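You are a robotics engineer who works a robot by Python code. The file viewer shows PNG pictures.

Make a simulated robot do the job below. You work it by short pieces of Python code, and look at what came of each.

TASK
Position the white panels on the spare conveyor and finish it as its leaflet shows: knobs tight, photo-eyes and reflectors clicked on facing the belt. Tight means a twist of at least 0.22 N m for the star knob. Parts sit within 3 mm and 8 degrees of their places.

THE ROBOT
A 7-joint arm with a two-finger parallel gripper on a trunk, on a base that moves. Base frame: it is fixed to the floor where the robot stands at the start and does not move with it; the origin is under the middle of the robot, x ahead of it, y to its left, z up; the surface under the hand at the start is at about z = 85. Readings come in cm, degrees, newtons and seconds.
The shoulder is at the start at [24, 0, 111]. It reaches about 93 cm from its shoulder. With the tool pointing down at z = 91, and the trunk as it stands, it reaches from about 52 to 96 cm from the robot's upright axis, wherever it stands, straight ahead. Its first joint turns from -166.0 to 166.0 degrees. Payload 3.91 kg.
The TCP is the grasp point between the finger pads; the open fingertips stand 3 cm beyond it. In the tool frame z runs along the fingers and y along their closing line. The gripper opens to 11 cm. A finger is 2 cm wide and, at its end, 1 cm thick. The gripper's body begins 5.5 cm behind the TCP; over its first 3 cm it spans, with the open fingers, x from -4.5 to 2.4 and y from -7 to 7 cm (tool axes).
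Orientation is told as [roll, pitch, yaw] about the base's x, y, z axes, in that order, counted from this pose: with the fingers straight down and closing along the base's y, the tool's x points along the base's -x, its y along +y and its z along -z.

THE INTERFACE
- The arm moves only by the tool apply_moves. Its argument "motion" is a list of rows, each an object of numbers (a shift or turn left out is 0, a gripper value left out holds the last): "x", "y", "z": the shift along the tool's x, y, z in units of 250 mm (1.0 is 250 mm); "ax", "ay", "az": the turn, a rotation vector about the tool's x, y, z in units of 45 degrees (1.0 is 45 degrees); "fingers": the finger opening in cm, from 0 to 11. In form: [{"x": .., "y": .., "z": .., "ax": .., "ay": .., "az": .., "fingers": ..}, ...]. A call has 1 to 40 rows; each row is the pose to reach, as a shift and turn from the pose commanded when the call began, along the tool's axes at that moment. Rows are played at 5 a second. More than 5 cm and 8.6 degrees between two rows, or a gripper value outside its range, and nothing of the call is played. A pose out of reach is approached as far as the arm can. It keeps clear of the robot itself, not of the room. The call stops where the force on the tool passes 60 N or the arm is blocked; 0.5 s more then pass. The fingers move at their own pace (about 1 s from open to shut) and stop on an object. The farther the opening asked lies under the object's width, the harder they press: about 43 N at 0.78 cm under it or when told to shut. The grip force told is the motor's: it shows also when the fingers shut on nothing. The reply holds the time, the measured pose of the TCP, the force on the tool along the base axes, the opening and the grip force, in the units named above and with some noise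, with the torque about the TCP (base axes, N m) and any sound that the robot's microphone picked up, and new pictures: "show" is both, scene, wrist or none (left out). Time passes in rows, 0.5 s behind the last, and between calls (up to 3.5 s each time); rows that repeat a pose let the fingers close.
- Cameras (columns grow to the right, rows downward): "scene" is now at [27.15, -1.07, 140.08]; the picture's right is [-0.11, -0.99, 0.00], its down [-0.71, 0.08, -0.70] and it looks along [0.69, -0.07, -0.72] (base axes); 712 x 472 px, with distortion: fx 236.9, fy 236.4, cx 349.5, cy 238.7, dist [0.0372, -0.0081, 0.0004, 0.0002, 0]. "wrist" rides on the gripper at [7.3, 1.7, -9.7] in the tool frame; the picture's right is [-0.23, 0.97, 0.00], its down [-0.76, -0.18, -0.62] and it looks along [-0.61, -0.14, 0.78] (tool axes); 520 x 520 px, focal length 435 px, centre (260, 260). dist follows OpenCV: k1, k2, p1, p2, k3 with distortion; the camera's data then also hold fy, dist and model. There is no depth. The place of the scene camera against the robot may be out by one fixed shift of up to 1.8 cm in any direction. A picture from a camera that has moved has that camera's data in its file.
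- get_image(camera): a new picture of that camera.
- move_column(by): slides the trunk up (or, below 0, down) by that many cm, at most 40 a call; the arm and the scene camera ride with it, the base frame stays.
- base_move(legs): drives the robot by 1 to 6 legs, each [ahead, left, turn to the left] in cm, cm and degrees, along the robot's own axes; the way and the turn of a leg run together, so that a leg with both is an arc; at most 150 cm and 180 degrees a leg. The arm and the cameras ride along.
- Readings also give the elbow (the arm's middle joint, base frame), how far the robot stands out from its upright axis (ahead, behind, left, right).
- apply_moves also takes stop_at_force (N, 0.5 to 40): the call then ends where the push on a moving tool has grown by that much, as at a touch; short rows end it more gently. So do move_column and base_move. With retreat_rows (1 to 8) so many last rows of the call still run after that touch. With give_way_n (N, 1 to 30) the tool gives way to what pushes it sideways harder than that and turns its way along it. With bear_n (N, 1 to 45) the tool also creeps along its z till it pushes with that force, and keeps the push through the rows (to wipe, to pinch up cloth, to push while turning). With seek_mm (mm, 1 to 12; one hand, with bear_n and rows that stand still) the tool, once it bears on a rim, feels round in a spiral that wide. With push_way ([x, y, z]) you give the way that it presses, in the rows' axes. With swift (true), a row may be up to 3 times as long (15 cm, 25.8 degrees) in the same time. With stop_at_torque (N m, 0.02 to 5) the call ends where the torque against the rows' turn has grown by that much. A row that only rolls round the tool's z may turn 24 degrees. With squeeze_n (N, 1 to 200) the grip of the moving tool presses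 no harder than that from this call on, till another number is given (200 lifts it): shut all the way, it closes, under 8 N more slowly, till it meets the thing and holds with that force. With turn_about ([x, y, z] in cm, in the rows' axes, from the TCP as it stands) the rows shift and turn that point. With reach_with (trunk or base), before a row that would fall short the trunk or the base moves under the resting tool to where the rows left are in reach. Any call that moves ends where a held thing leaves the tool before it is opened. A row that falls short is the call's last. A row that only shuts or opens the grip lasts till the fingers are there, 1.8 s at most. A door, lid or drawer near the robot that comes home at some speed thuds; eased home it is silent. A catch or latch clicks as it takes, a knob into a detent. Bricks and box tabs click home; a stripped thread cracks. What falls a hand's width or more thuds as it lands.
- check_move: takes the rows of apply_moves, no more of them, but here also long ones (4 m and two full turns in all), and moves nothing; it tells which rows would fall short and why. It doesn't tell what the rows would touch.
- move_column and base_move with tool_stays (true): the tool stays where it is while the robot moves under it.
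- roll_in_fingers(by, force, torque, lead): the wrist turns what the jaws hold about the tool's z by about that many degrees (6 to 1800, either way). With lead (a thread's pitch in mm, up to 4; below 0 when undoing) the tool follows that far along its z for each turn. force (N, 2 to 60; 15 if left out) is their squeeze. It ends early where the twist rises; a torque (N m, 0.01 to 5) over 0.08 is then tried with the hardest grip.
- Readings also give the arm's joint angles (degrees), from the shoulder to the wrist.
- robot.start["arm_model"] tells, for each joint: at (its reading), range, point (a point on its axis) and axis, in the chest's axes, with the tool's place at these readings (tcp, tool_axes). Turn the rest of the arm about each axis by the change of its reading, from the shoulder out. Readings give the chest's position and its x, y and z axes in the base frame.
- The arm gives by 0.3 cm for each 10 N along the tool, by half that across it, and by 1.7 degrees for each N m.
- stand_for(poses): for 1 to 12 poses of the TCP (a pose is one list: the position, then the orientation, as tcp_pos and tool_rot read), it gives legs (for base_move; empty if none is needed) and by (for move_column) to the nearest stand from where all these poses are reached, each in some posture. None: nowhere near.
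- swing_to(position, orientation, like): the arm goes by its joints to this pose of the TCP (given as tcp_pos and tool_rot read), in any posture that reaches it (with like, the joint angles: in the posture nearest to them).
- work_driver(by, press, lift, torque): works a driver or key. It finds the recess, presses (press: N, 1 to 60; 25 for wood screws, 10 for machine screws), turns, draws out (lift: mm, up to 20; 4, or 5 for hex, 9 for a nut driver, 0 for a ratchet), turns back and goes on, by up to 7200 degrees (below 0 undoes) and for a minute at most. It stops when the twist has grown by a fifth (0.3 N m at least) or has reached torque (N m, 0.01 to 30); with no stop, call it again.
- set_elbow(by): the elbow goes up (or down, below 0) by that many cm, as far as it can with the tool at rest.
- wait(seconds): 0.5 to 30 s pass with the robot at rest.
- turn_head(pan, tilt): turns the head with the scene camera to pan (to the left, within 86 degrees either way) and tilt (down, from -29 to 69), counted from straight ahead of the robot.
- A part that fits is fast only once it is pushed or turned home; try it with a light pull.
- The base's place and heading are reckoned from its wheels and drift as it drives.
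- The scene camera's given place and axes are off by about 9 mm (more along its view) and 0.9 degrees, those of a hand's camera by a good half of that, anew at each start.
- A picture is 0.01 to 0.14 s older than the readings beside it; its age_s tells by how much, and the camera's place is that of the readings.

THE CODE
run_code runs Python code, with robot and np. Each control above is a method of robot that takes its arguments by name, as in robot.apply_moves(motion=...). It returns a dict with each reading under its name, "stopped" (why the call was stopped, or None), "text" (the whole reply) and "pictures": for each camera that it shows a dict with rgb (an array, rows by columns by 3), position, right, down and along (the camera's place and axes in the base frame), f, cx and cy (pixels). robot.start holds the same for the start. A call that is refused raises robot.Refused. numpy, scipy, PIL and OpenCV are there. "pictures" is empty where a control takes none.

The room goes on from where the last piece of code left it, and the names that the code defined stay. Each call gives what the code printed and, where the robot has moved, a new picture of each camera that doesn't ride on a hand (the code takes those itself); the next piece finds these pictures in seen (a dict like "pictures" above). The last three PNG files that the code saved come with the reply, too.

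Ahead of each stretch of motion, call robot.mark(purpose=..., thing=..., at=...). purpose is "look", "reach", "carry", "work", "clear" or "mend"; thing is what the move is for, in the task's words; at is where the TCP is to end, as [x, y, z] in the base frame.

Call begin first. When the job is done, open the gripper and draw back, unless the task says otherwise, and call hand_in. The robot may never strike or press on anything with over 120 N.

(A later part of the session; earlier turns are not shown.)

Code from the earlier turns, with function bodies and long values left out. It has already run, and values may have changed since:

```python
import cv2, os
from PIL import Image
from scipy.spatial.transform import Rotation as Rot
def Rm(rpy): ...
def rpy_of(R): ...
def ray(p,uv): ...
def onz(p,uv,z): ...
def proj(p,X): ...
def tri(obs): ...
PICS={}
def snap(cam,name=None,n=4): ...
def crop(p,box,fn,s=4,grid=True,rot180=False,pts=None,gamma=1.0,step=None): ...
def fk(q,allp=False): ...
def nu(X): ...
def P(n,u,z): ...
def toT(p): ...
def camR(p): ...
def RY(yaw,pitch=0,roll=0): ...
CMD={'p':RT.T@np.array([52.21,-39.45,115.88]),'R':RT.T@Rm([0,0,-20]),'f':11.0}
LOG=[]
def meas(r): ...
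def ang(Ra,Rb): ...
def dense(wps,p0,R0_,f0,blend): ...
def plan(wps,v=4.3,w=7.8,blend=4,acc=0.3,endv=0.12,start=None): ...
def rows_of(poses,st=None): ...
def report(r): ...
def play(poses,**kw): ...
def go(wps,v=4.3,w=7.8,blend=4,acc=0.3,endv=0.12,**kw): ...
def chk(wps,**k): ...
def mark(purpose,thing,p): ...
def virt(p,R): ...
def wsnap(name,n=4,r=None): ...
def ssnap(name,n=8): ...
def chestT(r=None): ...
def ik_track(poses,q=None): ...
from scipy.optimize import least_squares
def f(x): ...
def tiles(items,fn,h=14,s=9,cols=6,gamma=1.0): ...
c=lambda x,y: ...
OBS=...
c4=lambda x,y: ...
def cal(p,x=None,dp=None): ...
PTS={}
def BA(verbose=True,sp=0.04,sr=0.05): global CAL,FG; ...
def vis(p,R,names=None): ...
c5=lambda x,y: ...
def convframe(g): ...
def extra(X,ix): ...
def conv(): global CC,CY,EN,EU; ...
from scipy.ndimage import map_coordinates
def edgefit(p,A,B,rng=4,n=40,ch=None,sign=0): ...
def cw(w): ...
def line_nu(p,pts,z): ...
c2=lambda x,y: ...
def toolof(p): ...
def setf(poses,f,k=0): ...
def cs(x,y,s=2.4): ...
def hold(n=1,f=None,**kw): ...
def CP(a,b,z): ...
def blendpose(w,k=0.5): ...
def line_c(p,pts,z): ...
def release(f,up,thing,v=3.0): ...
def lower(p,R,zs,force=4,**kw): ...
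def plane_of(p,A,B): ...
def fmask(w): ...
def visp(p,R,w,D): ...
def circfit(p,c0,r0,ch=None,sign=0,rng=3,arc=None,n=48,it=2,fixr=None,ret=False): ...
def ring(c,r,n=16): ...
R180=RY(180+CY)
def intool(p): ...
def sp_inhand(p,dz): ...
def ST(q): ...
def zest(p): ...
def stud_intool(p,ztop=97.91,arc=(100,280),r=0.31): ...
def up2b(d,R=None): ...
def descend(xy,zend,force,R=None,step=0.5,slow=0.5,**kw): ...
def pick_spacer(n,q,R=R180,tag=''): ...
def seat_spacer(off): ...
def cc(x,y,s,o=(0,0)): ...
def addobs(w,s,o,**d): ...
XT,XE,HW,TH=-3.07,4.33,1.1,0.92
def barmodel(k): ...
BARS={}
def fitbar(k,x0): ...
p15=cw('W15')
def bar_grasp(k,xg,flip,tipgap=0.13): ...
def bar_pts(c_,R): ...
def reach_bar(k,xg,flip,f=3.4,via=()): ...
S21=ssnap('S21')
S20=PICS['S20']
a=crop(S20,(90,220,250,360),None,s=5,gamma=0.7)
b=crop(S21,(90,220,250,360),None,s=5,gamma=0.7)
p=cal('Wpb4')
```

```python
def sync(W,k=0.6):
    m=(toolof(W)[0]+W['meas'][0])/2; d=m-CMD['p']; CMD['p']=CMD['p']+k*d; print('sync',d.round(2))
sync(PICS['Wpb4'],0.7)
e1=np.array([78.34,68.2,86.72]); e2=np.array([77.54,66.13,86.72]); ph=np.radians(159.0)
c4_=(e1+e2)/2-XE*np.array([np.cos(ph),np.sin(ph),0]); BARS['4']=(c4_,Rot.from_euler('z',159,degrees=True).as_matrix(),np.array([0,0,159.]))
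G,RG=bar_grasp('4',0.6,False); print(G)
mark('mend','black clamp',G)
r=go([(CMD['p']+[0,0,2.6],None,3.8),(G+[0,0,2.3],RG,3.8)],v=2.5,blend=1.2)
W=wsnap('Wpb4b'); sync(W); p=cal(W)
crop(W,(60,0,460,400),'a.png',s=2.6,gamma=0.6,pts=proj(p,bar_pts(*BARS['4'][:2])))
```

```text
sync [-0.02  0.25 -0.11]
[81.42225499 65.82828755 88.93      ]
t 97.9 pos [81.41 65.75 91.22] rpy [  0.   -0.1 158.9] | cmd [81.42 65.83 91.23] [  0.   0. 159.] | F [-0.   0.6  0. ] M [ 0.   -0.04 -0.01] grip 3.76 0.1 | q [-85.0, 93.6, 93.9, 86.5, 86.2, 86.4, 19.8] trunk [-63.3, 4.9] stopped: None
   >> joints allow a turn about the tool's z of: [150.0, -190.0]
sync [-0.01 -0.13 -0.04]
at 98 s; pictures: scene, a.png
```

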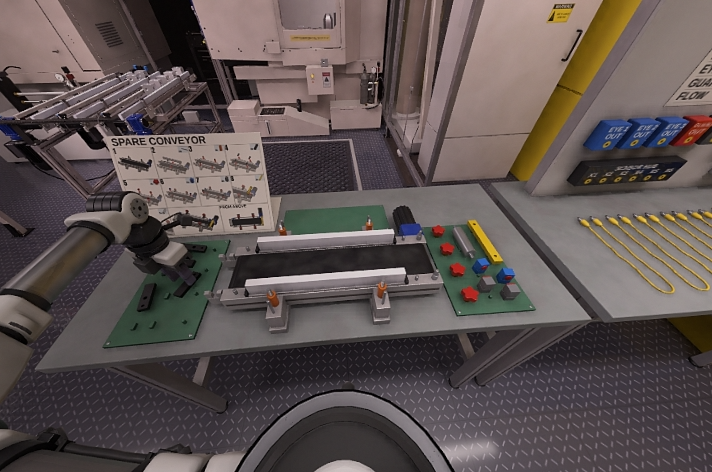

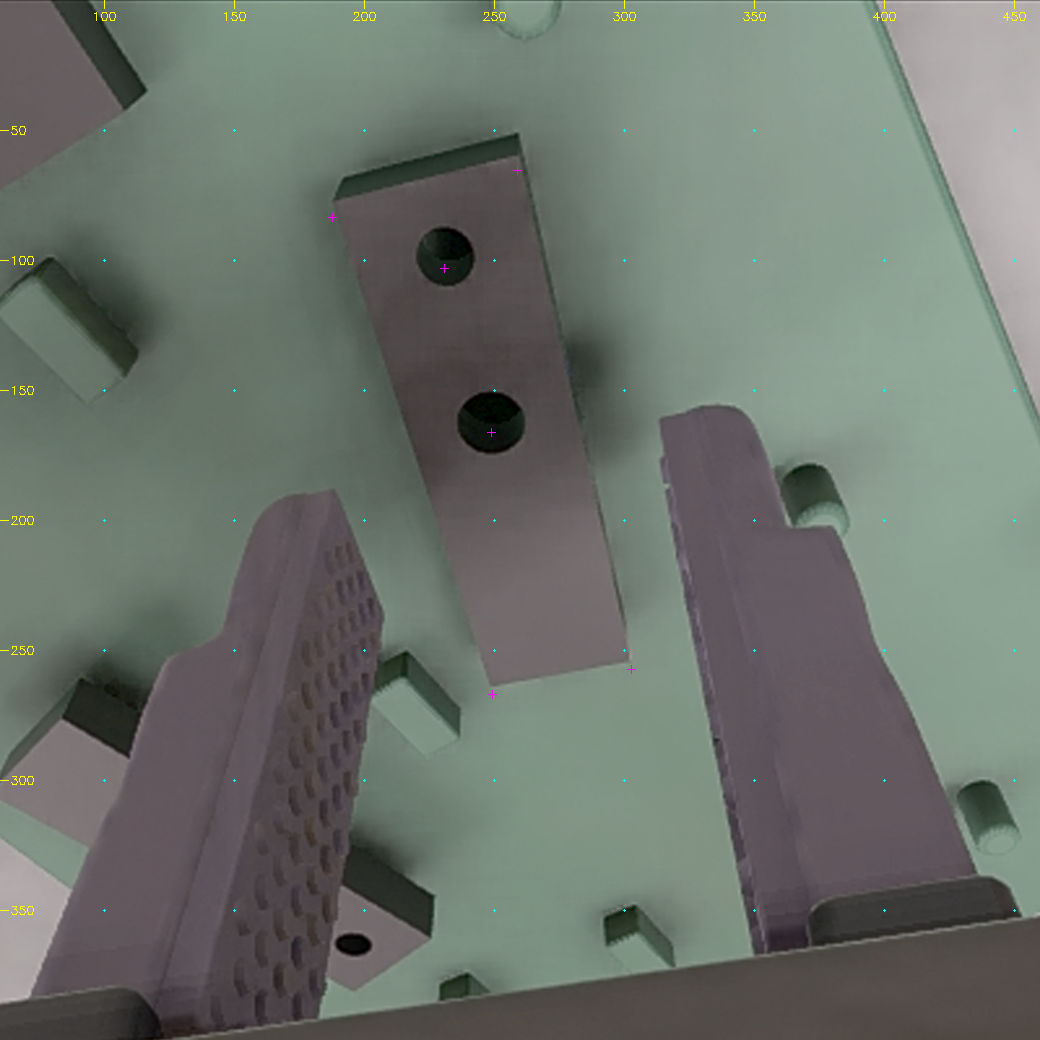

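```python
def seg(A,B,n): 
    A=np.array(A,float);B=np.array(B,float); return [(A+(B-A)*t,(B-A)/np.linalg.norm(B-A)) for t in np.linspace(0.06,0.94,n)]
def circ(c,r,n=20): return [(np.array(c,float)+r*np.array([np.cos(t),np.sin(t),0]),np.array([-np.sin(t),np.cos(t),0])) for t in np.linspace(0,2*np.pi,n,endpoint=False)]
def modelfit(v,model,x0,sig,mask=None,rngs=(6,3,2),ch=None,gam=0.6):
    g=255*(v['rgb']/255.)**gam; g=g.mean(2) if ch is None else g@np.array(ch,float)
    Pm=np.array([m[0] for m in model]); Tm=np.array([m[1] for m in model]); x0=np.array(x0,float); x=x0.copy()
    tf=lambda x,Q: Rot.from_euler('xyz',x[3:],degrees=True).apply(Q)+x[:3]
    for rng in rngs:
        A=proj(v,tf(x,Pm)); T=proj(v,tf(x,Pm+0.02*Tm))-A; T/=np.linalg.norm(T,axis=1)[:,None]; N=np.stack([-T[:,1],T[:,0]],1); o=np.arange(-rng,rng+.01,0.1); E=[];I=[]
        for i,(a,t,nn) in enumerate(zip(A,T,N)):
            if not(3<a[0]<516 and 3<a[1]<516): continue
            if mask is not None and not mask[int(a[1]),int(a[0])]: continue
            pr=np.mean([map_coordinates(g,[a[1]+kk*t[1]+o*nn[1],a[0]+kk*t[0]+o*nn[0]],order=1,mode='nearest') for kk in(-1,0,1)],0)
            gr=np.abs(np.gradient(np.convolve(np.pad(pr,5,'edge'),np.ones(11)/11,'valid')))*np.exp(-0.5*(o/(0.9*rng))**2)
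            j=gr.argmax()
            if gr[j]<0.25: continue
            m=np.abs(o-o[j])<1.2; w=np.clip(gr[m]-0.4*gr[j],0,None); E.append(a+nn*(o[m]*w).sum()/w.sum()); I.append(i)
        E=np.array(E)
        so=least_squares(lambda y:np.r_[((proj(v,tf(y,Pm[I]))-E)*N[I]).sum(1)/1.0,(y-x0)/np.array(sig)],x,loss='cauchy',f_scale=0.8); x=so.x
    return x,np.median(np.abs(so.fun[:-6])),len(I),proj(v,tf(x,Pm[I]))
BARM=seg((XT,-HW,0),(XE,-HW,0),22)+seg((XT,HW,0),(XE,HW,0),22)+seg((XT,-HW,0),(XT,HW,0),8)+seg((XE,-HW,0),(XE,HW,0),8)+circ((0,0,0),0.455)+circ((-2.2,0,0),0.365)
def emask(w): return cv2.erode(fmask(w),np.ones((7,7),np.uint8))
def bar_inhand(W,xg,flip,dz,fn='a.png',sig=(0.3,0.15,0.08,1.5,3,3)):
    v=intool(W); x0=[xg if flip else -xg,0,dz,0,0,180 if flip else 0]
    best=None
    for dx in(0,-0.2,0.2):
        x0_=np.array(x0,float); x0_[0]+=dx; out=modelfit(v,BARM,x0_,sig,emask(W['grip']))
        if best is None or out[1]<best[1]: best=out
    x,e,n,pts=best
    if fn: crop(W,(120,0,400,340),fn,s=3,gamma=0.6,pts=pts)
    print('bar in hand',x.round(2),round(e,2),n); return x
xb=bar_inhand(W,0.6,False,86.72-zest(W),fn=None)
d=up2b([xb[0]+0.6,xb[1]]); print(d)
r=descend(CMD['p']+d,88.93,5,step=0.45)
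r=hold(1,0.0); W=wsnap('Wgb4'); zg=zest(W); print(zg)
xb=bar_inhand(W,0.6,False,86.72-zg)
```

```text
bar in hand [-0.67 -0.13 -4.44 -0.37  0.81 -0.45] 0.34 91
[0.11297018 0.09542218 0.        ]
t 99.6 pos [81.69 65.77 88.9 ] rpy [  0.   -0.1 159. ] | cmd [81.53 65.84 88.93] [  0.   0. 159.] | F [ 0.1 -0.4 -0.8] M [-0.03 -0.    0.02] grip 3.76 0.1 | q [-84.6, 91.9, 95.6, 85.8, 87.8, 84.7, 19.9] trunk [-63.3, 4.9] stopped: None
   >> joints allow a turn about the tool's z of: [150.0, -190.0]
t 100.4 pos [81.69 65.77 88.89] rpy [ -0.1  -0.1 159. ] | cmd [81.53 65.84 88.93] [  0.   0. 159.] | F [-0.1 -0.4 -0.5] M [-0.02 -0.04 -0.02] grip 2.13 42.7 | q [-84.6, 91.9, 95.6, 85.8, 87.8, 84.7, 19.9] trunk [-63.3, 4.9] stopped: None
   >> mean force: [0.04, -0.02, 0.01]
   >> joints allow a turn about the tool's z of: [150.0, -190.0]
88.86934545155316
bar in hand [-0.93  0.08 -1.74  0.43 -0.28  0.3 ] 0.13 43
at 100 s; pictures: scene, a.png
```

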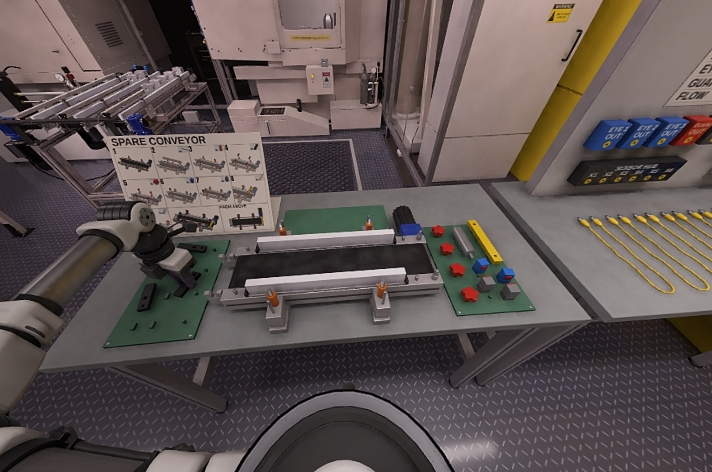

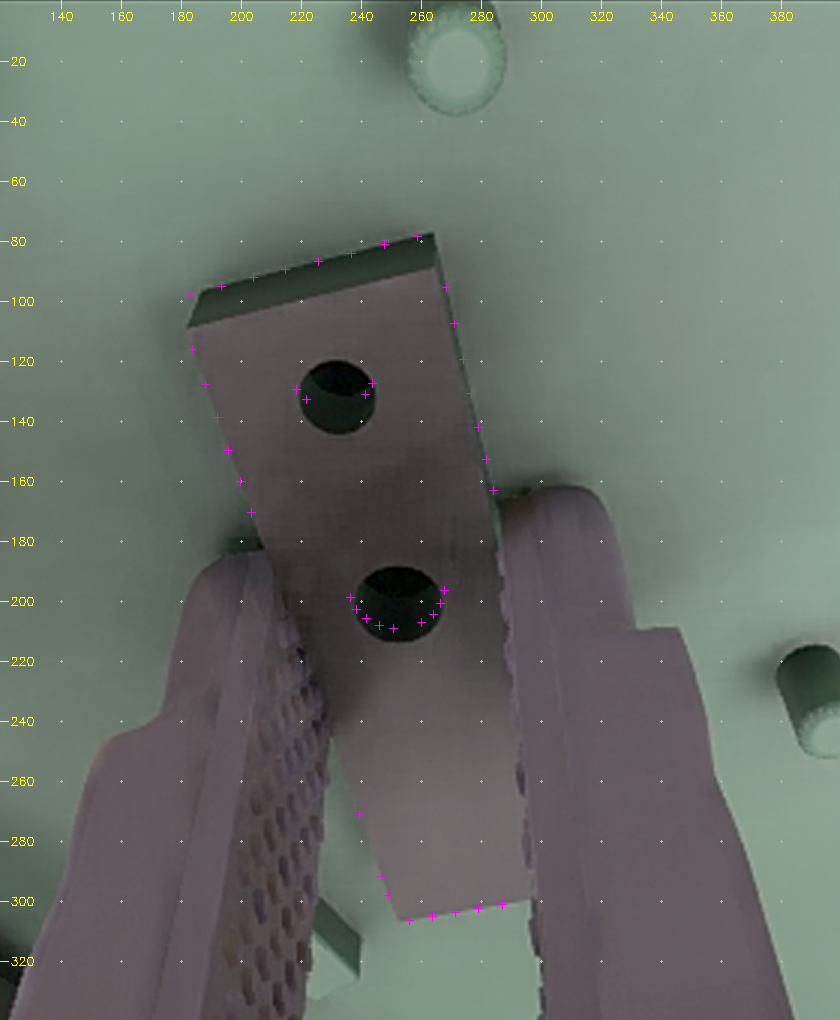

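```python
def bar_inhand(W,xg,flip,dz,fn='a.png',sig=(0.3,0.15,0.05,1.5,3,3)):
    v=intool(W); x0=[xg if flip else -xg,0,dz,0,0,180 if flip else 0]; xe=XE if flip else XT
    Mo=BARM+seg((xe,-HW,-TH),(xe,HW,-TH),8); best=None
    for dx in(0,-0.15,0.15):
        x0_=np.array(x0,float); x0_[0]+=dx; out=modelfit(v,Mo,x0_,sig,emask(W['grip']),rngs=(5,3,2)); sc=out[2]/(0.5+out[1])
        if best is None or sc>best[0]: best=(sc,out)
    x,e,n,pts=best[1]
    if fn: crop(W,(120,0,400,340),fn,s=3,gamma=0.6,pts=pts)
    print('bar in hand',x.round(2),round(e,2),n); return x
xb=bar_inhand(W,0.6,False,86.72-zg,fn=None)
def hover_bar(q,xb,name,side=2.3):
    H=np.r_[ST(q)[:2],103.8]-up2b(xb[:2],R180); mark('carry','black clamp',np.r_[H[:2],98.9])
    up=-CMD['R'][:,2]
    go([(CMD['p']+up*3,None),(np.r_[CMD['p'][:2]+[0,-2],103.8],None),(H+side*EU,R180)],blend=[1.5,5.5])
    W=wsnap(name); return W
Wh=hover_bar('FL',xb,'Whb4')
xb2=bar_inhand(Wh,0.6,False,86.72-zg)
p=cal(Wh); crop(Wh,(160,20,380,240),'b.png',s=5,pts=np.vstack([proj(p,ring(PTS['studFL'],0.31,8)),proj(p,ring(PTS['pinFL'],0.18,6))]))
```

```text
bar in hand [-0.63  0.04 -1.94 -0.38  1.37 -0.24] 0.26 78
t 103.1 pos [ 89.09  42.49 103.66] rpy [  0.1   0.1 178.5] | cmd [ 89.08  42.54 103.8 ] [  0.    0.  178.6] | F [ 0.3 -0.6 -1.3] M [ 0.02  0.02 -0.02] grip 2.12 42.9 | q [-65.7, 106.4, 86.7, 94.7, 73.3, 91.6, -28.2] trunk [-63.3, 4.9] stopped: None
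   >> joints allow a turn about the tool's z of: [200.0, -150.0]
bar in hand [-0.58  0.   -2.05  0.55  0.47  0.08] 0.21 78
at 103 s; pictures: scene, a.png, b.png
```

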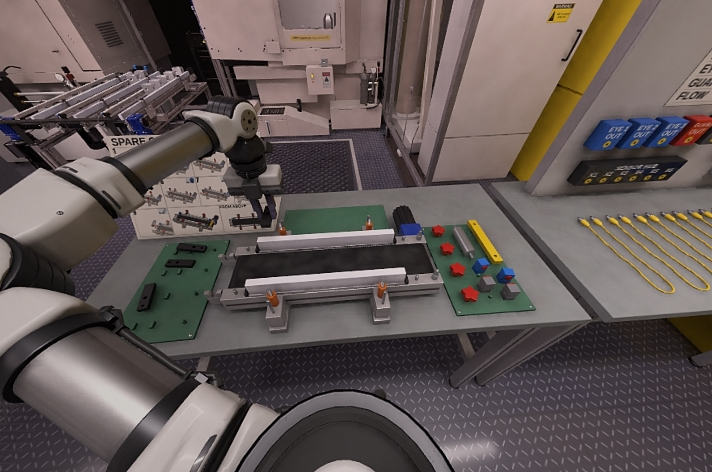

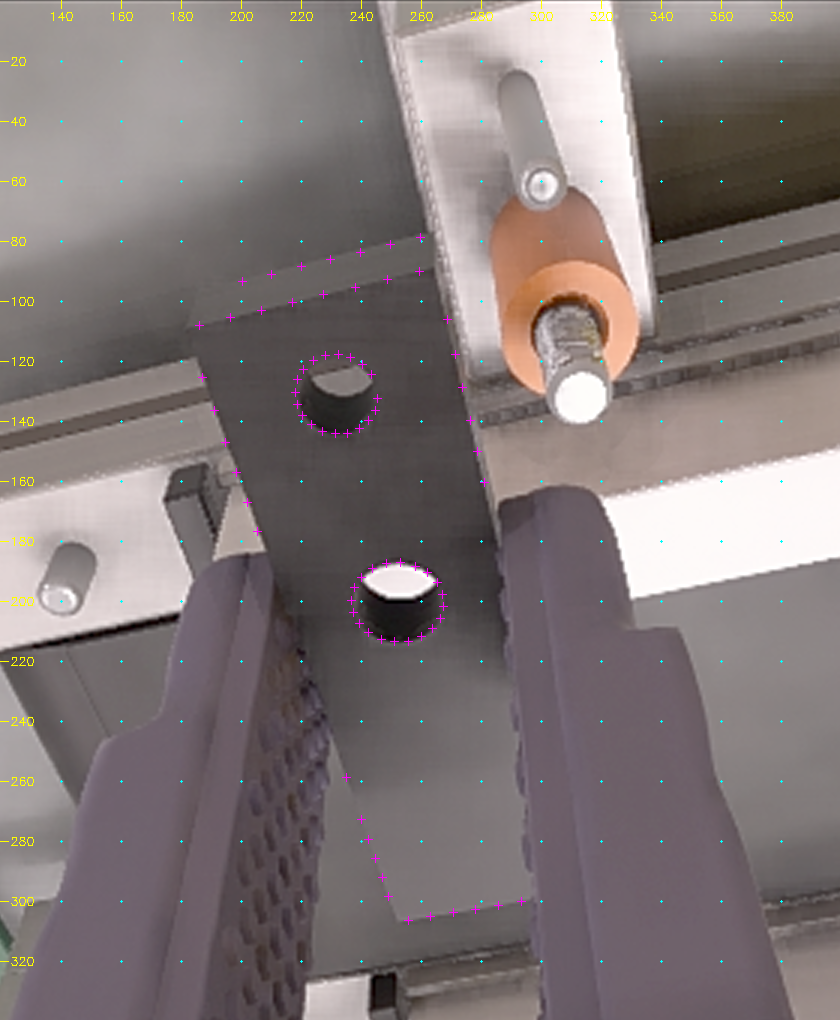

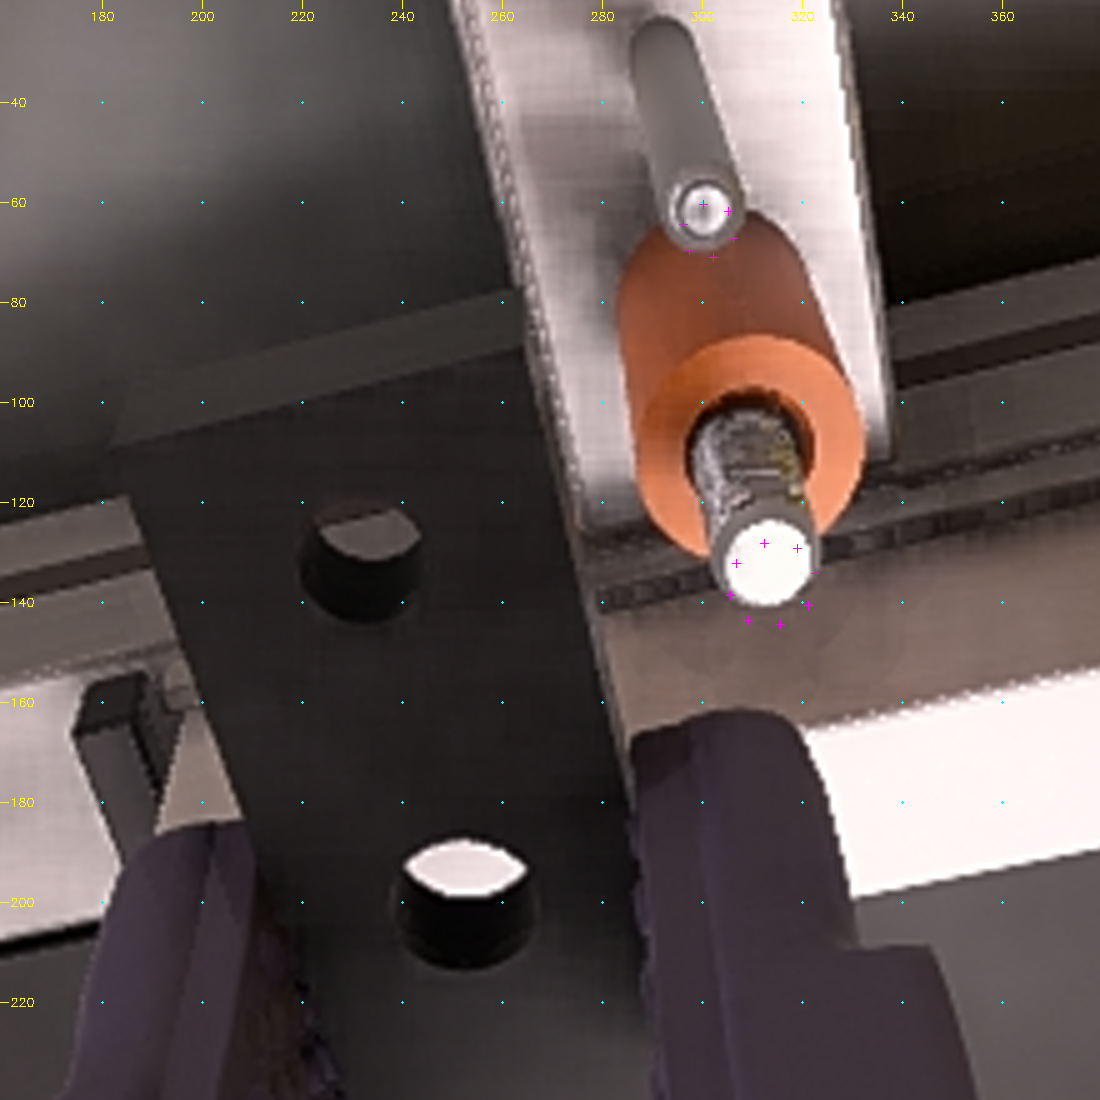

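```python
ZSTUD=97.89
def stud_near(W,guess_uv,arc=None,r=0.31,z=ZSTUD):
    v=intool(W); dz=z-zest(W); c0=onz(v,guess_uv,dz); c_,r_,e=circfit(v,c0,r,sign=-1,rng=2.5,arc=arc,fixr=r,it=3,n=48); return c_,v
def put_bar(Wh,xb,uv,zseat=98.87):
    cS,v=stud_near(Wh,uv); off=cS-xb[:3]; print('stud in tool',cS.round(2),proj(v,cS).round(1),'move',up2b(off).round(2))
    xy=CMD['p']+up2b(off); R=CMD['R']; p0=CMD['p'].copy(); P_=[]
    z1=zseat+2.05+0.75
    for t in(0.2,0.45,0.7,0.9,1.0): P_.append((np.r_[p0[:2]+(xy-p0)[:2]*t,p0[2]+(z1-p0[2])*(t**1.6)],R,CMD['f']))
    for z in np.r_[z1-0.3,np.arange(z1-0.6,zseat+0.3,-0.4),zseat+0.1,zseat-0.05,zseat-0.2]: P_.append((np.r_[xy[:2],z],R,CMD['f']))
    r=play(P_,stop_at_force=6)
    if r['stopped']: CMD['p'][:2]=xy[:2]
    return r
r=put_bar(Wh,xb2,(313,132))
W=wsnap('Wsb4'); print(toolof(W)[0].round(2)); crop(W,(120,0,400,340),'a.png',s=3,gamma=0.6)
```

```text
stud in tool [-0.62  2.2  -5.82] [[313.1 132.3]] move [-0.02 -2.19  0.  ]
t 105.9 pos [ 88.99  40.32 100.92] rpy [  0.2   0.2 178.5] | cmd [ 88.99  40.32 100.92] [  0.    0.  178.6] | F [ 1.2 -1.5  0.8] M [-0.02 -0.03 -0.01] grip 2.12 42.9 | q [-64.5, 104.8, 88.8, 97.8, 75.2, 88.9, -31.8] trunk [-63.3, 5.0] stopped: stopped in row 10: the force on the tool changed by as much as was asked; the commanded pose now lies on the row's line, as far along as the tool got
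   >> joints allow a turn about the tool's z of: [200.0, -140.0]
   >> stopped in row 10: the force on the tool changed by as much as was asked; the commanded pose now lies on the row's line, as far along as the tool got
[ 88.98  40.2  100.84]
at 106 s; pictures: scene, a.png
```

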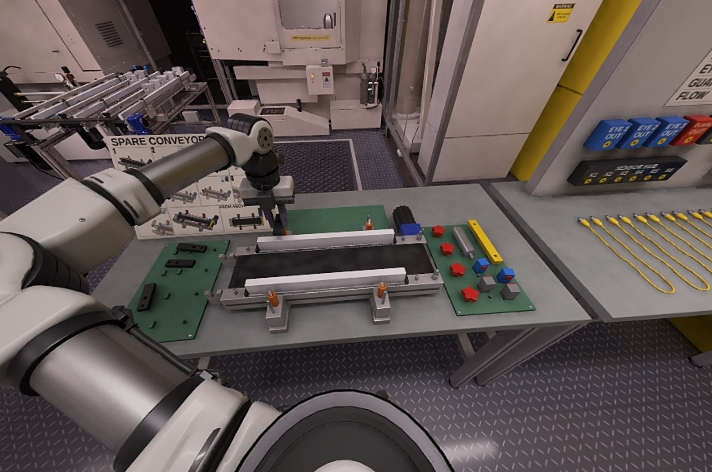

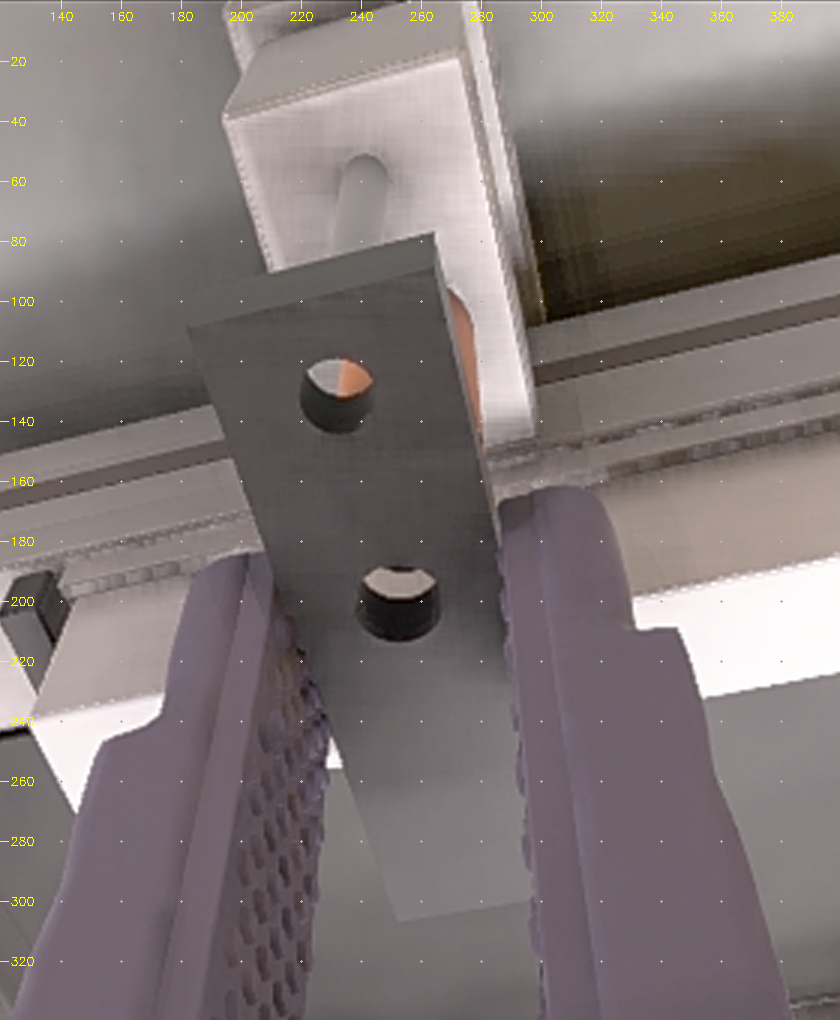

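```python
v=intool(W); zb=xb2[2]-TH
pts=np.vstack([proj(v,ring([xb2[0],xb2[1],zb],0.455,16)),proj(v,ring([xb2[0],xb2[1],ZSTUD-zest(W)],0.31,16))])
crop(W,(230,178,276,220),'a.png',s=18,gamma=0.7,pts=pts,step=5)
def postbase(W,xy,flip):
    v=intool(W); dz=92.03-zest(W); px=xy[0]+(2.2 if flip else -2.2)
    c_,r_,e=circfit(v,[px,xy[1],dz],0.3,sign=1,rng=5,arc=(110,265),fixr=0.3,it=3,n=60); return c_,v
cb,v=postbase(W,xb2,False); print(cb,xb2[0]-2.2,xb2[1])
crop(W,(190,10,290,100),'b.png',s=9,pts=np.vstack([proj(v,ring(cb,0.3,12))]))
```

```text
[-2.86588015  0.0369455  -8.86421315] -2.7842450923007167 0.0009661228353226682
at 106 s; pictures: a.png, b.png
```

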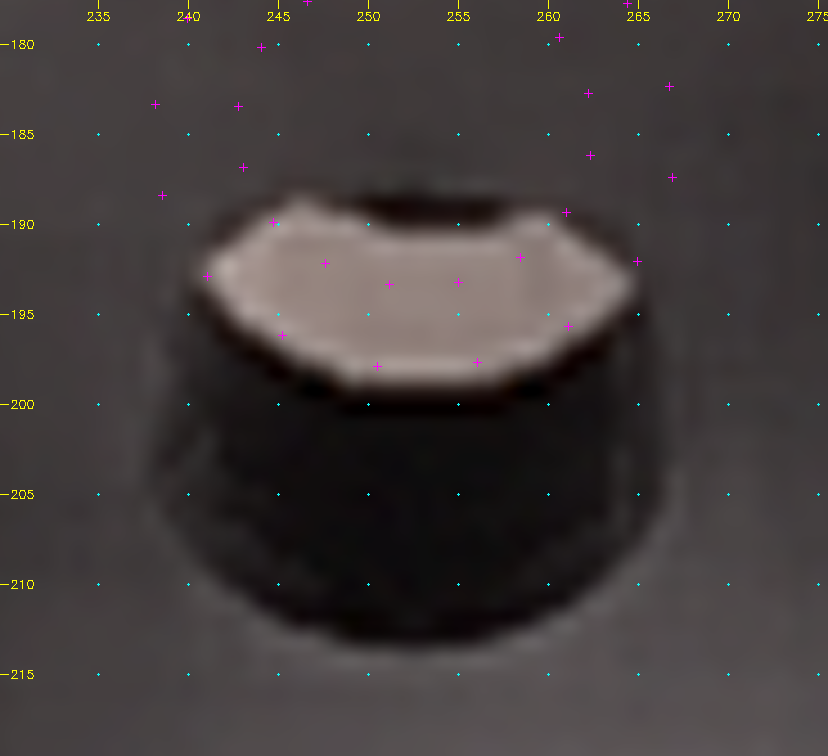

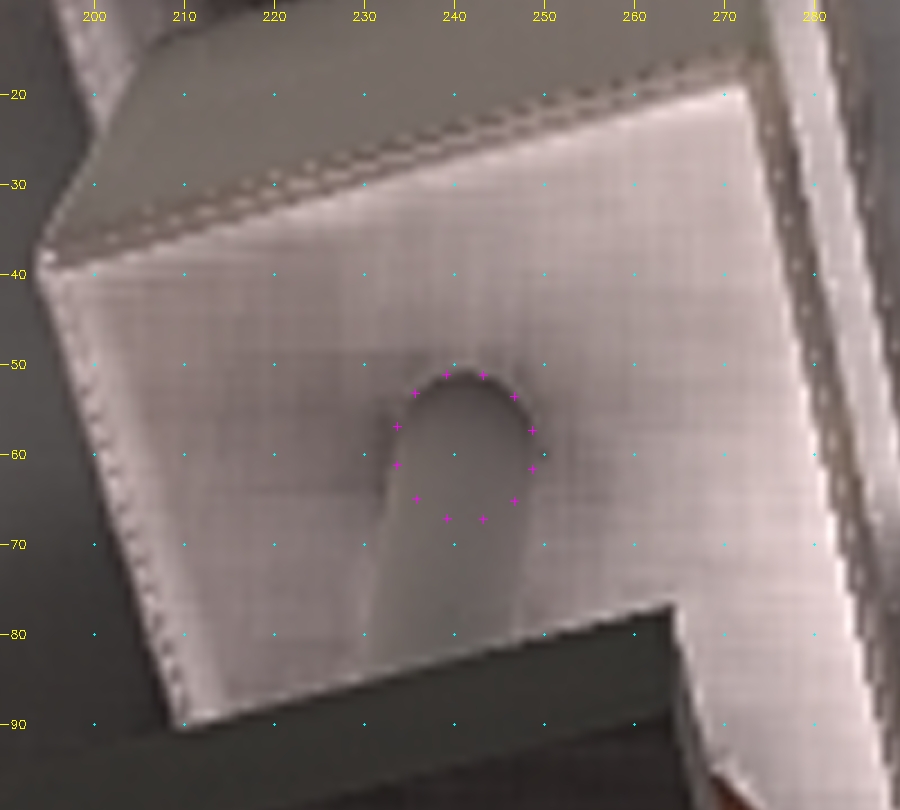

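```python
m=(toolof(W)[0]+W['meas'][0])/2; print(m,CMD['p'])
r=descend(CMD['p']+up2b([-0.11,0.04]),98.67,8,step=0.35)
W=wsnap('Wsb4b'); print(toolof(W)[0].round(2)); crop(W,(120,0,400,340),'a.png',s=3,gamma=0.6)
```

```text
[ 88.98495196  40.25938793 100.88131973] [ 89.06651834  40.34723747 100.92      ]
t 107.6 pos [89.2  40.31 98.86] rpy [  0.2  -0.1 178.3] | cmd [89.18 40.3  98.67] [  0.    0.  178.6] | F [ 0.2 -2.3  4.6] M [-0.02  0.12  0.03] grip 2.12 42.4 | q [-64.1, 103.4, 90.5, 98.0, 76.6, 87.5, -31.9] trunk [-63.3, 5.0] stopped: None
   >> joints allow a turn about the tool's z of: [200.0, -140.0]
[89.19 40.07 98.82]
at 108 s; pictures: scene, a.png
```

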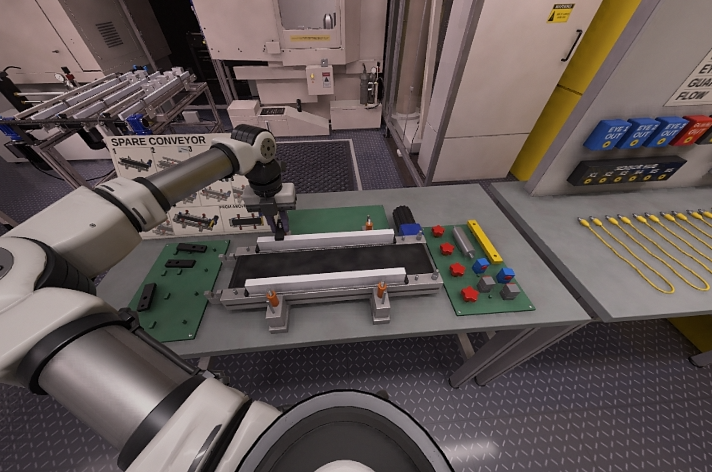

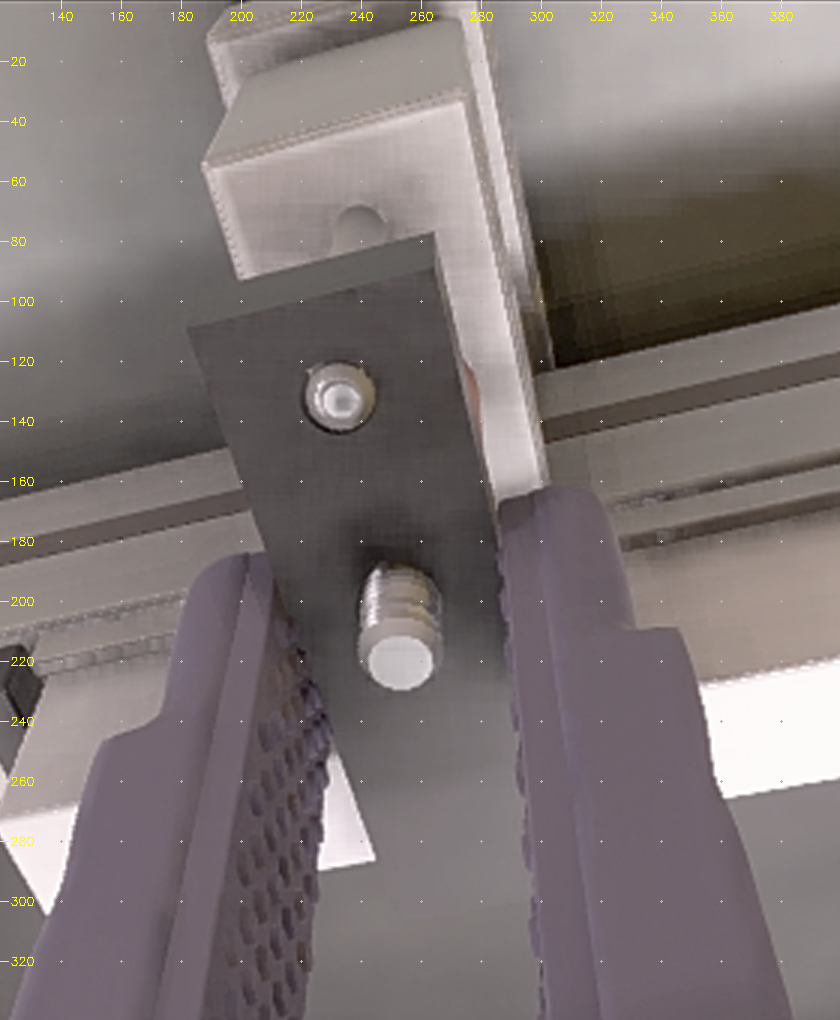

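```python
def hover_pick_bar(k,xg,flip,tipgap=0.13,via=()):
    G,R=bar_grasp(k,xg,flip,tipgap); mark('reach','black clamp',G); up=-R[:,2]
    go(list(via)+[(G+up*9.5,R),(G+up*2.6,R)],blend=5,endv=0.1,acc=0.25)
    W=wsnap('Wpb'+k); print(toolof(W)[0].round(2),rpy_of(toolof(W)[1]).round(1))
    dz=(R.T@(BARS[k][0]-(toolof(W)[0]+W['meas'][0]+CMD['p'])/3))[2]*-1
    xb=bar_inhand(W,xg,flip,dz); return G,R,xb,dz
r=release(3.8,3.6,'black clamp')
G,RG,xb,dz=hover_pick_bar('3',0.6,True,0.0,via=[(np.array([84,54,102.3]),RY(183))])
```

```text
t 109.8 pos [ 89.13  40.49 102.32] rpy [  0.2  -0.2 178.3] | cmd [ 89.18  40.3  102.27] [  0.    0.  178.6] | F [0.6 0.4 1.1] M [-0.04 -0.01 -0.01] grip 3.82 0.1 | q [-64.2, 105.7, 88.0, 96.4, 73.9, 90.2, -30.9] trunk [-63.3, 5.0] stopped: None
   >> joints allow a turn about the tool's z of: [200.0, -140.0]
t 112.9 pos [78.27 73.83 92.21] rpy [  -0.1    0.1 -169.3] | cmd [78.17 73.78 92.19] [   0.     0.  -169.2] | F [-0.2  0.2  0.2] M [0.01 0.   0.01] grip 3.82 0.0 | q [-87.7, 95.8, 95.8, 76.6, 83.1, 85.7, 0.8] trunk [-63.3, 5.0] stopped: None
   >> joints allow a turn about the tool's z of: [170.0, -170.0]
[78.08 73.73 92.29] [  -0.2   -0.1 -169.2]
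bar in hand [  0.62   0.02  -4.65   0.01  -0.32 180.19] 0.35 97
at 113 s; pictures: scene, a.png
```

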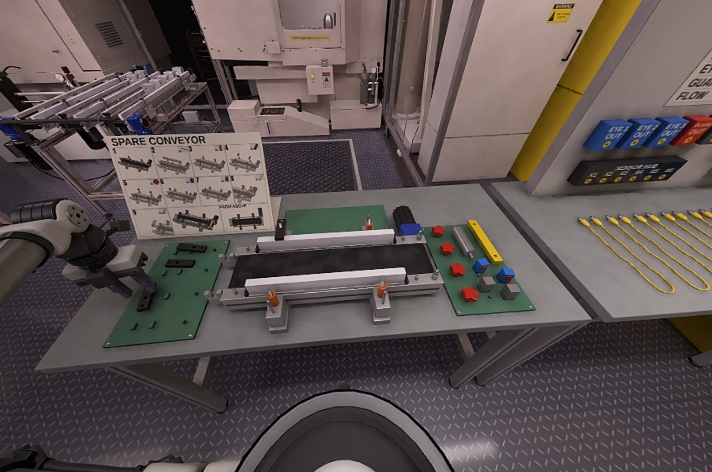

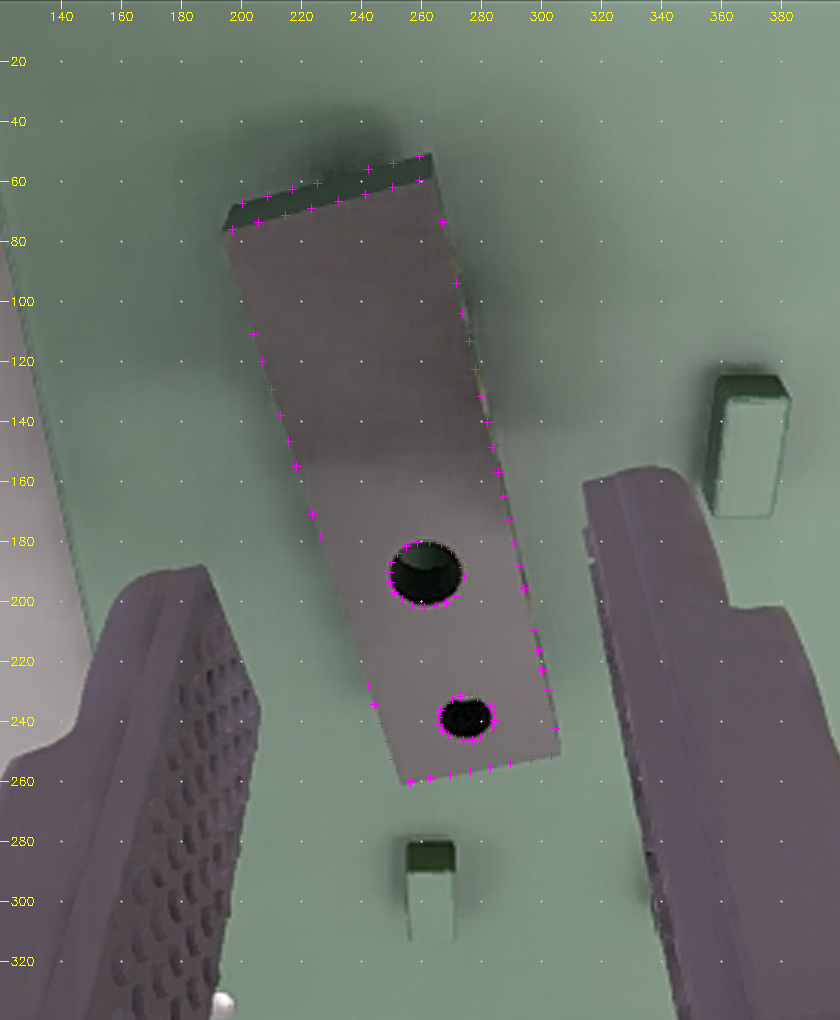

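```python
def grab_bar(k,G,RG,xb,dz,xg,flip):
    up=-RG[:,2]; ex=-RG[:,0]; ey=RG[:,1]
    p0=CMD['p'].copy(); d=ex*(xb[0]-(xg if flip else -xg))*0.7+ey*xb[1]*0.7
    P_=[(p0+d*min(1,t*2)-up*2.6*t,RG,CMD['f']) for t in(0.15,0.33,0.52,0.7,0.85,0.95,1.0)]
    r=play(P_,stop_at_force=5); assert r['stopped'] is None
    r=hold(1,0.0); assert 1.95<r['grip_width']<2.3
    W=wsnap('Wgb'+k); return bar_inhand(W,xg,flip,dz+2.6,fn=None),dz+2.6
def hover_bar(q,xb,name,side=2.3,z=103.8):
    H=np.r_[ST(q)[:2],z]-up2b(xb[:2],R180); mark('carry','black clamp',np.r_[H[:2],98.9])
    up=-CMD['R'][:,2]
    go([(CMD['p']+up*3,None),(np.r_[CMD['p'][:2]+[0,-2],z],None),(H+side*EU,R180)],blend=[1.5,5.5],acc=0.25)
    W=wsnap(name); p=cal(W); crop(W,(160,20,400,280),'b.png',s=4,pts=np.vstack([proj(p,ring(PTS['stud'+q],0.31,8)),proj(p,ring(PTS['pin'+q],0.18,6))])); print('pred',proj(p,PTS['stud'+q]).round(1))
    return W
xb,dzh=grab_bar('3',G,RG,xb,dz,0.6,True)
Wh=hover_bar('NL',xb,'Whb3',z=105.0)
xb2=bar_inhand(Wh,0.6,True,dzh)
```

```text
t 114.6 pos [78.19 73.77 89.57] rpy [  -0.1    0.1 -169.3] | cmd [78.16 73.77 89.59] [   0.     0.  -169.2] | F [ 0.3 -0.8 -0.3] M [-0.02  0.02 -0.01] grip 3.82 0.0 | q [-87.7, 93.8, 97.5, 76.8, 84.6, 83.6, 0.7] trunk [-63.3, 5.0] stopped: None
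   >> joints allow a turn about the tool's z of: [170.0, -170.0]
t 115.4 pos [78.2  73.76 89.56] rpy [  -0.1    0.1 -169.3] | cmd [78.16 73.77 89.59] [   0.     0.  -169.2] | F [ 0.2 -0.6  0.1] M [-0.02  0.    0.01] grip 2.12 43.0 | q [-87.7, 93.8, 97.5, 76.8, 84.6, 83.6, 0.7] trunk [-63.3, 5.0] stopped: None
   >> mean force: [-0.05, -0.18, -0.24]
   >> joints allow a turn about the tool's z of: [170.0, -170.0]
bar in hand [  0.52  -0.01  -1.93   0.02  -0.21 180.12] 0.43 79
t 118.6 pos [ 70.48  42.95 105.  ] rpy [  0.1   0.1 178.8] | cmd [ 70.31  42.95 105.  ] [  0.    0.  178.6] | F [ 0.4 -0.3 -1.2] M [-0.03 -0.    0.03] grip 2.12 43.3 | q [-95.4, 110.1, 75.3, 128.3, 65.3, 88.3, -33.9] trunk [-63.3, 5.0] stopped: None
   >> joints allow a turn about the tool's z of: [210.0, -10.0]
pred [[316.  151.9]]
bar in hand [  0.52  -0.01  -1.93   0.14  -0.23 180.11] 0.46 80
at 119 s; pictures: scene, b.png, a.png
```

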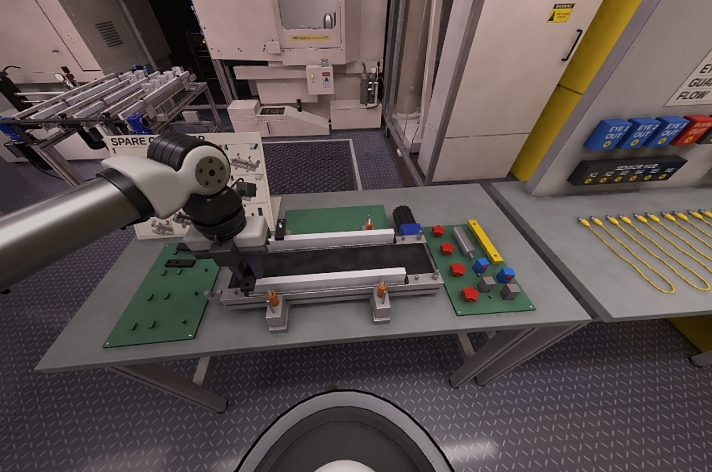

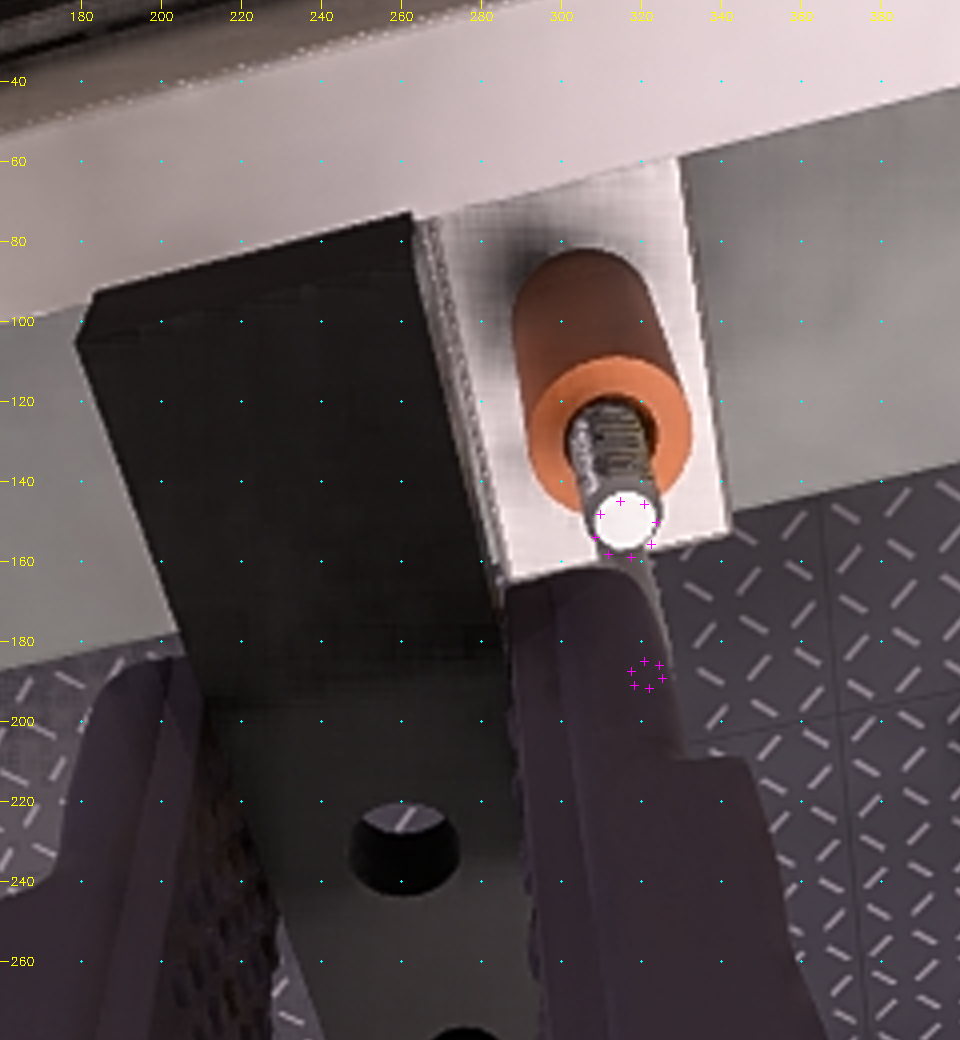

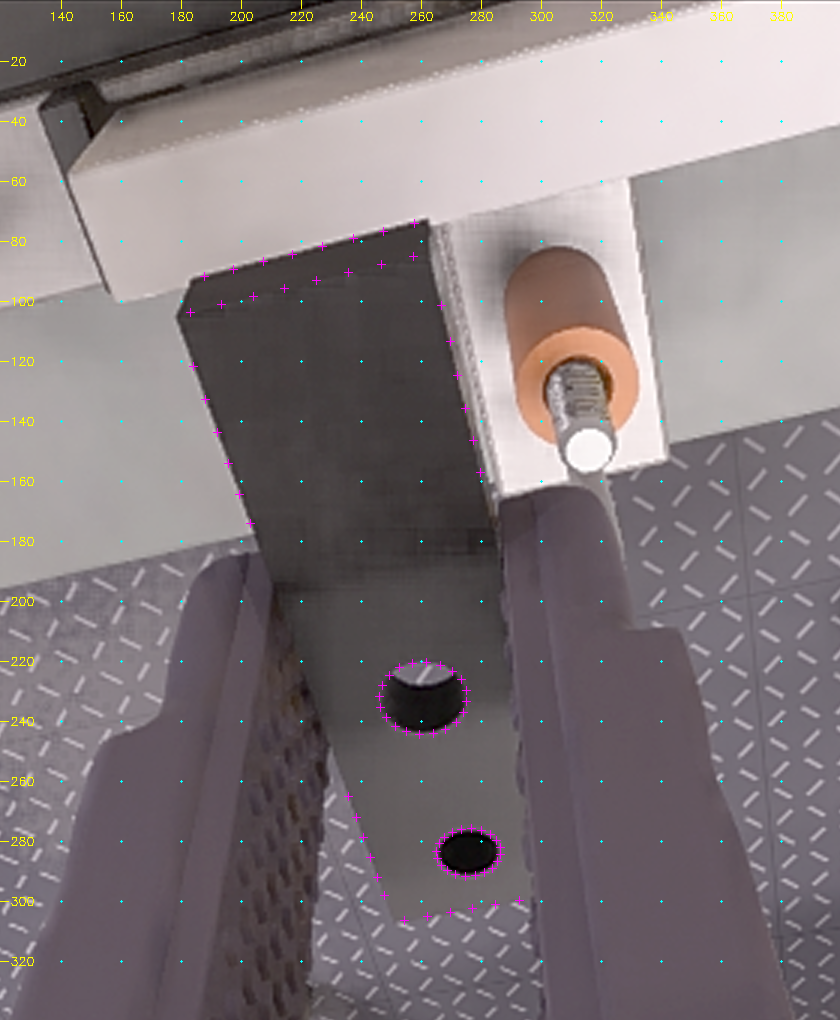

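```python
def hole_at(W,xb,dz):
    v=intool(W); return onz(v,proj(v,xb[:3])[0],dz)
def put_bar(Wh,xb,dzh,uv):
    zseat=95.83+TH-dzh; hh=hole_at(Wh,xb,dzh)
    cS,v=stud_near(Wh,uv); off=cS-hh; print('stud in tool',cS.round(2),proj(v,cS).round(1),'hole',hh.round(2),'move',up2b(off).round(2),'zseat',round(zseat,2))
    xy=CMD['p']+up2b(off); R=CMD['R']; p0=CMD['p'].copy(); P_=[]
    z1=zseat+2.05+0.9
    for t in(0.2,0.45,0.7,0.9,1.0): P_.append((np.r_[p0[:2]+(xy-p0)[:2]*t,p0[2]+(z1-p0[2])*(t**1.3)],R,CMD['f']))
    for z in np.r_[z1-0.3,z1-0.55,z1-0.8,np.arange(z1-1.05,zseat+0.3,-0.35),zseat+0.1,zseat-0.05,zseat-0.18]: P_.append((np.r_[xy[:2],z],R,CMD['f']))
    r=play(P_,stop_at_force=8)
    if r['stopped']: CMD['p'][:2]=xy[:2]
    W=wsnap('Wsb'); print(toolof(W)[0].round(2)); crop(W,(120,0,400,340),'a.png',s=3,gamma=0.6)
    return r,W
r,W=put_bar(Wh,xb2,dzh,(315.7,149.7))
```

```text
stud in tool [ 0.66  2.22 -7.09] [[315.8 149.7]] hole [ 0.65 -0.04 -2.12] move [-0.06 -2.25  0.  ] zseat 98.87
t 122.7 pos [70.25 40.8  98.79] rpy [  0.1   0.1 178.8] | cmd [70.25 40.7  98.69] [  0.    0.  178.6] | F [0.5 0.4 0.1] M [0.03 0.01 0.01] grip 2.12 42.9 | q [-92.4, 107.8, 83.8, 133.4, 72.8, 82.0, -39.7] trunk [-63.3, 5.0] stopped: None
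   >> joints allow a turn about the tool's z of: [210.0, -40.0]
[70.13 40.72 98.6 ]
at 123 s; pictures: scene, a.png
```

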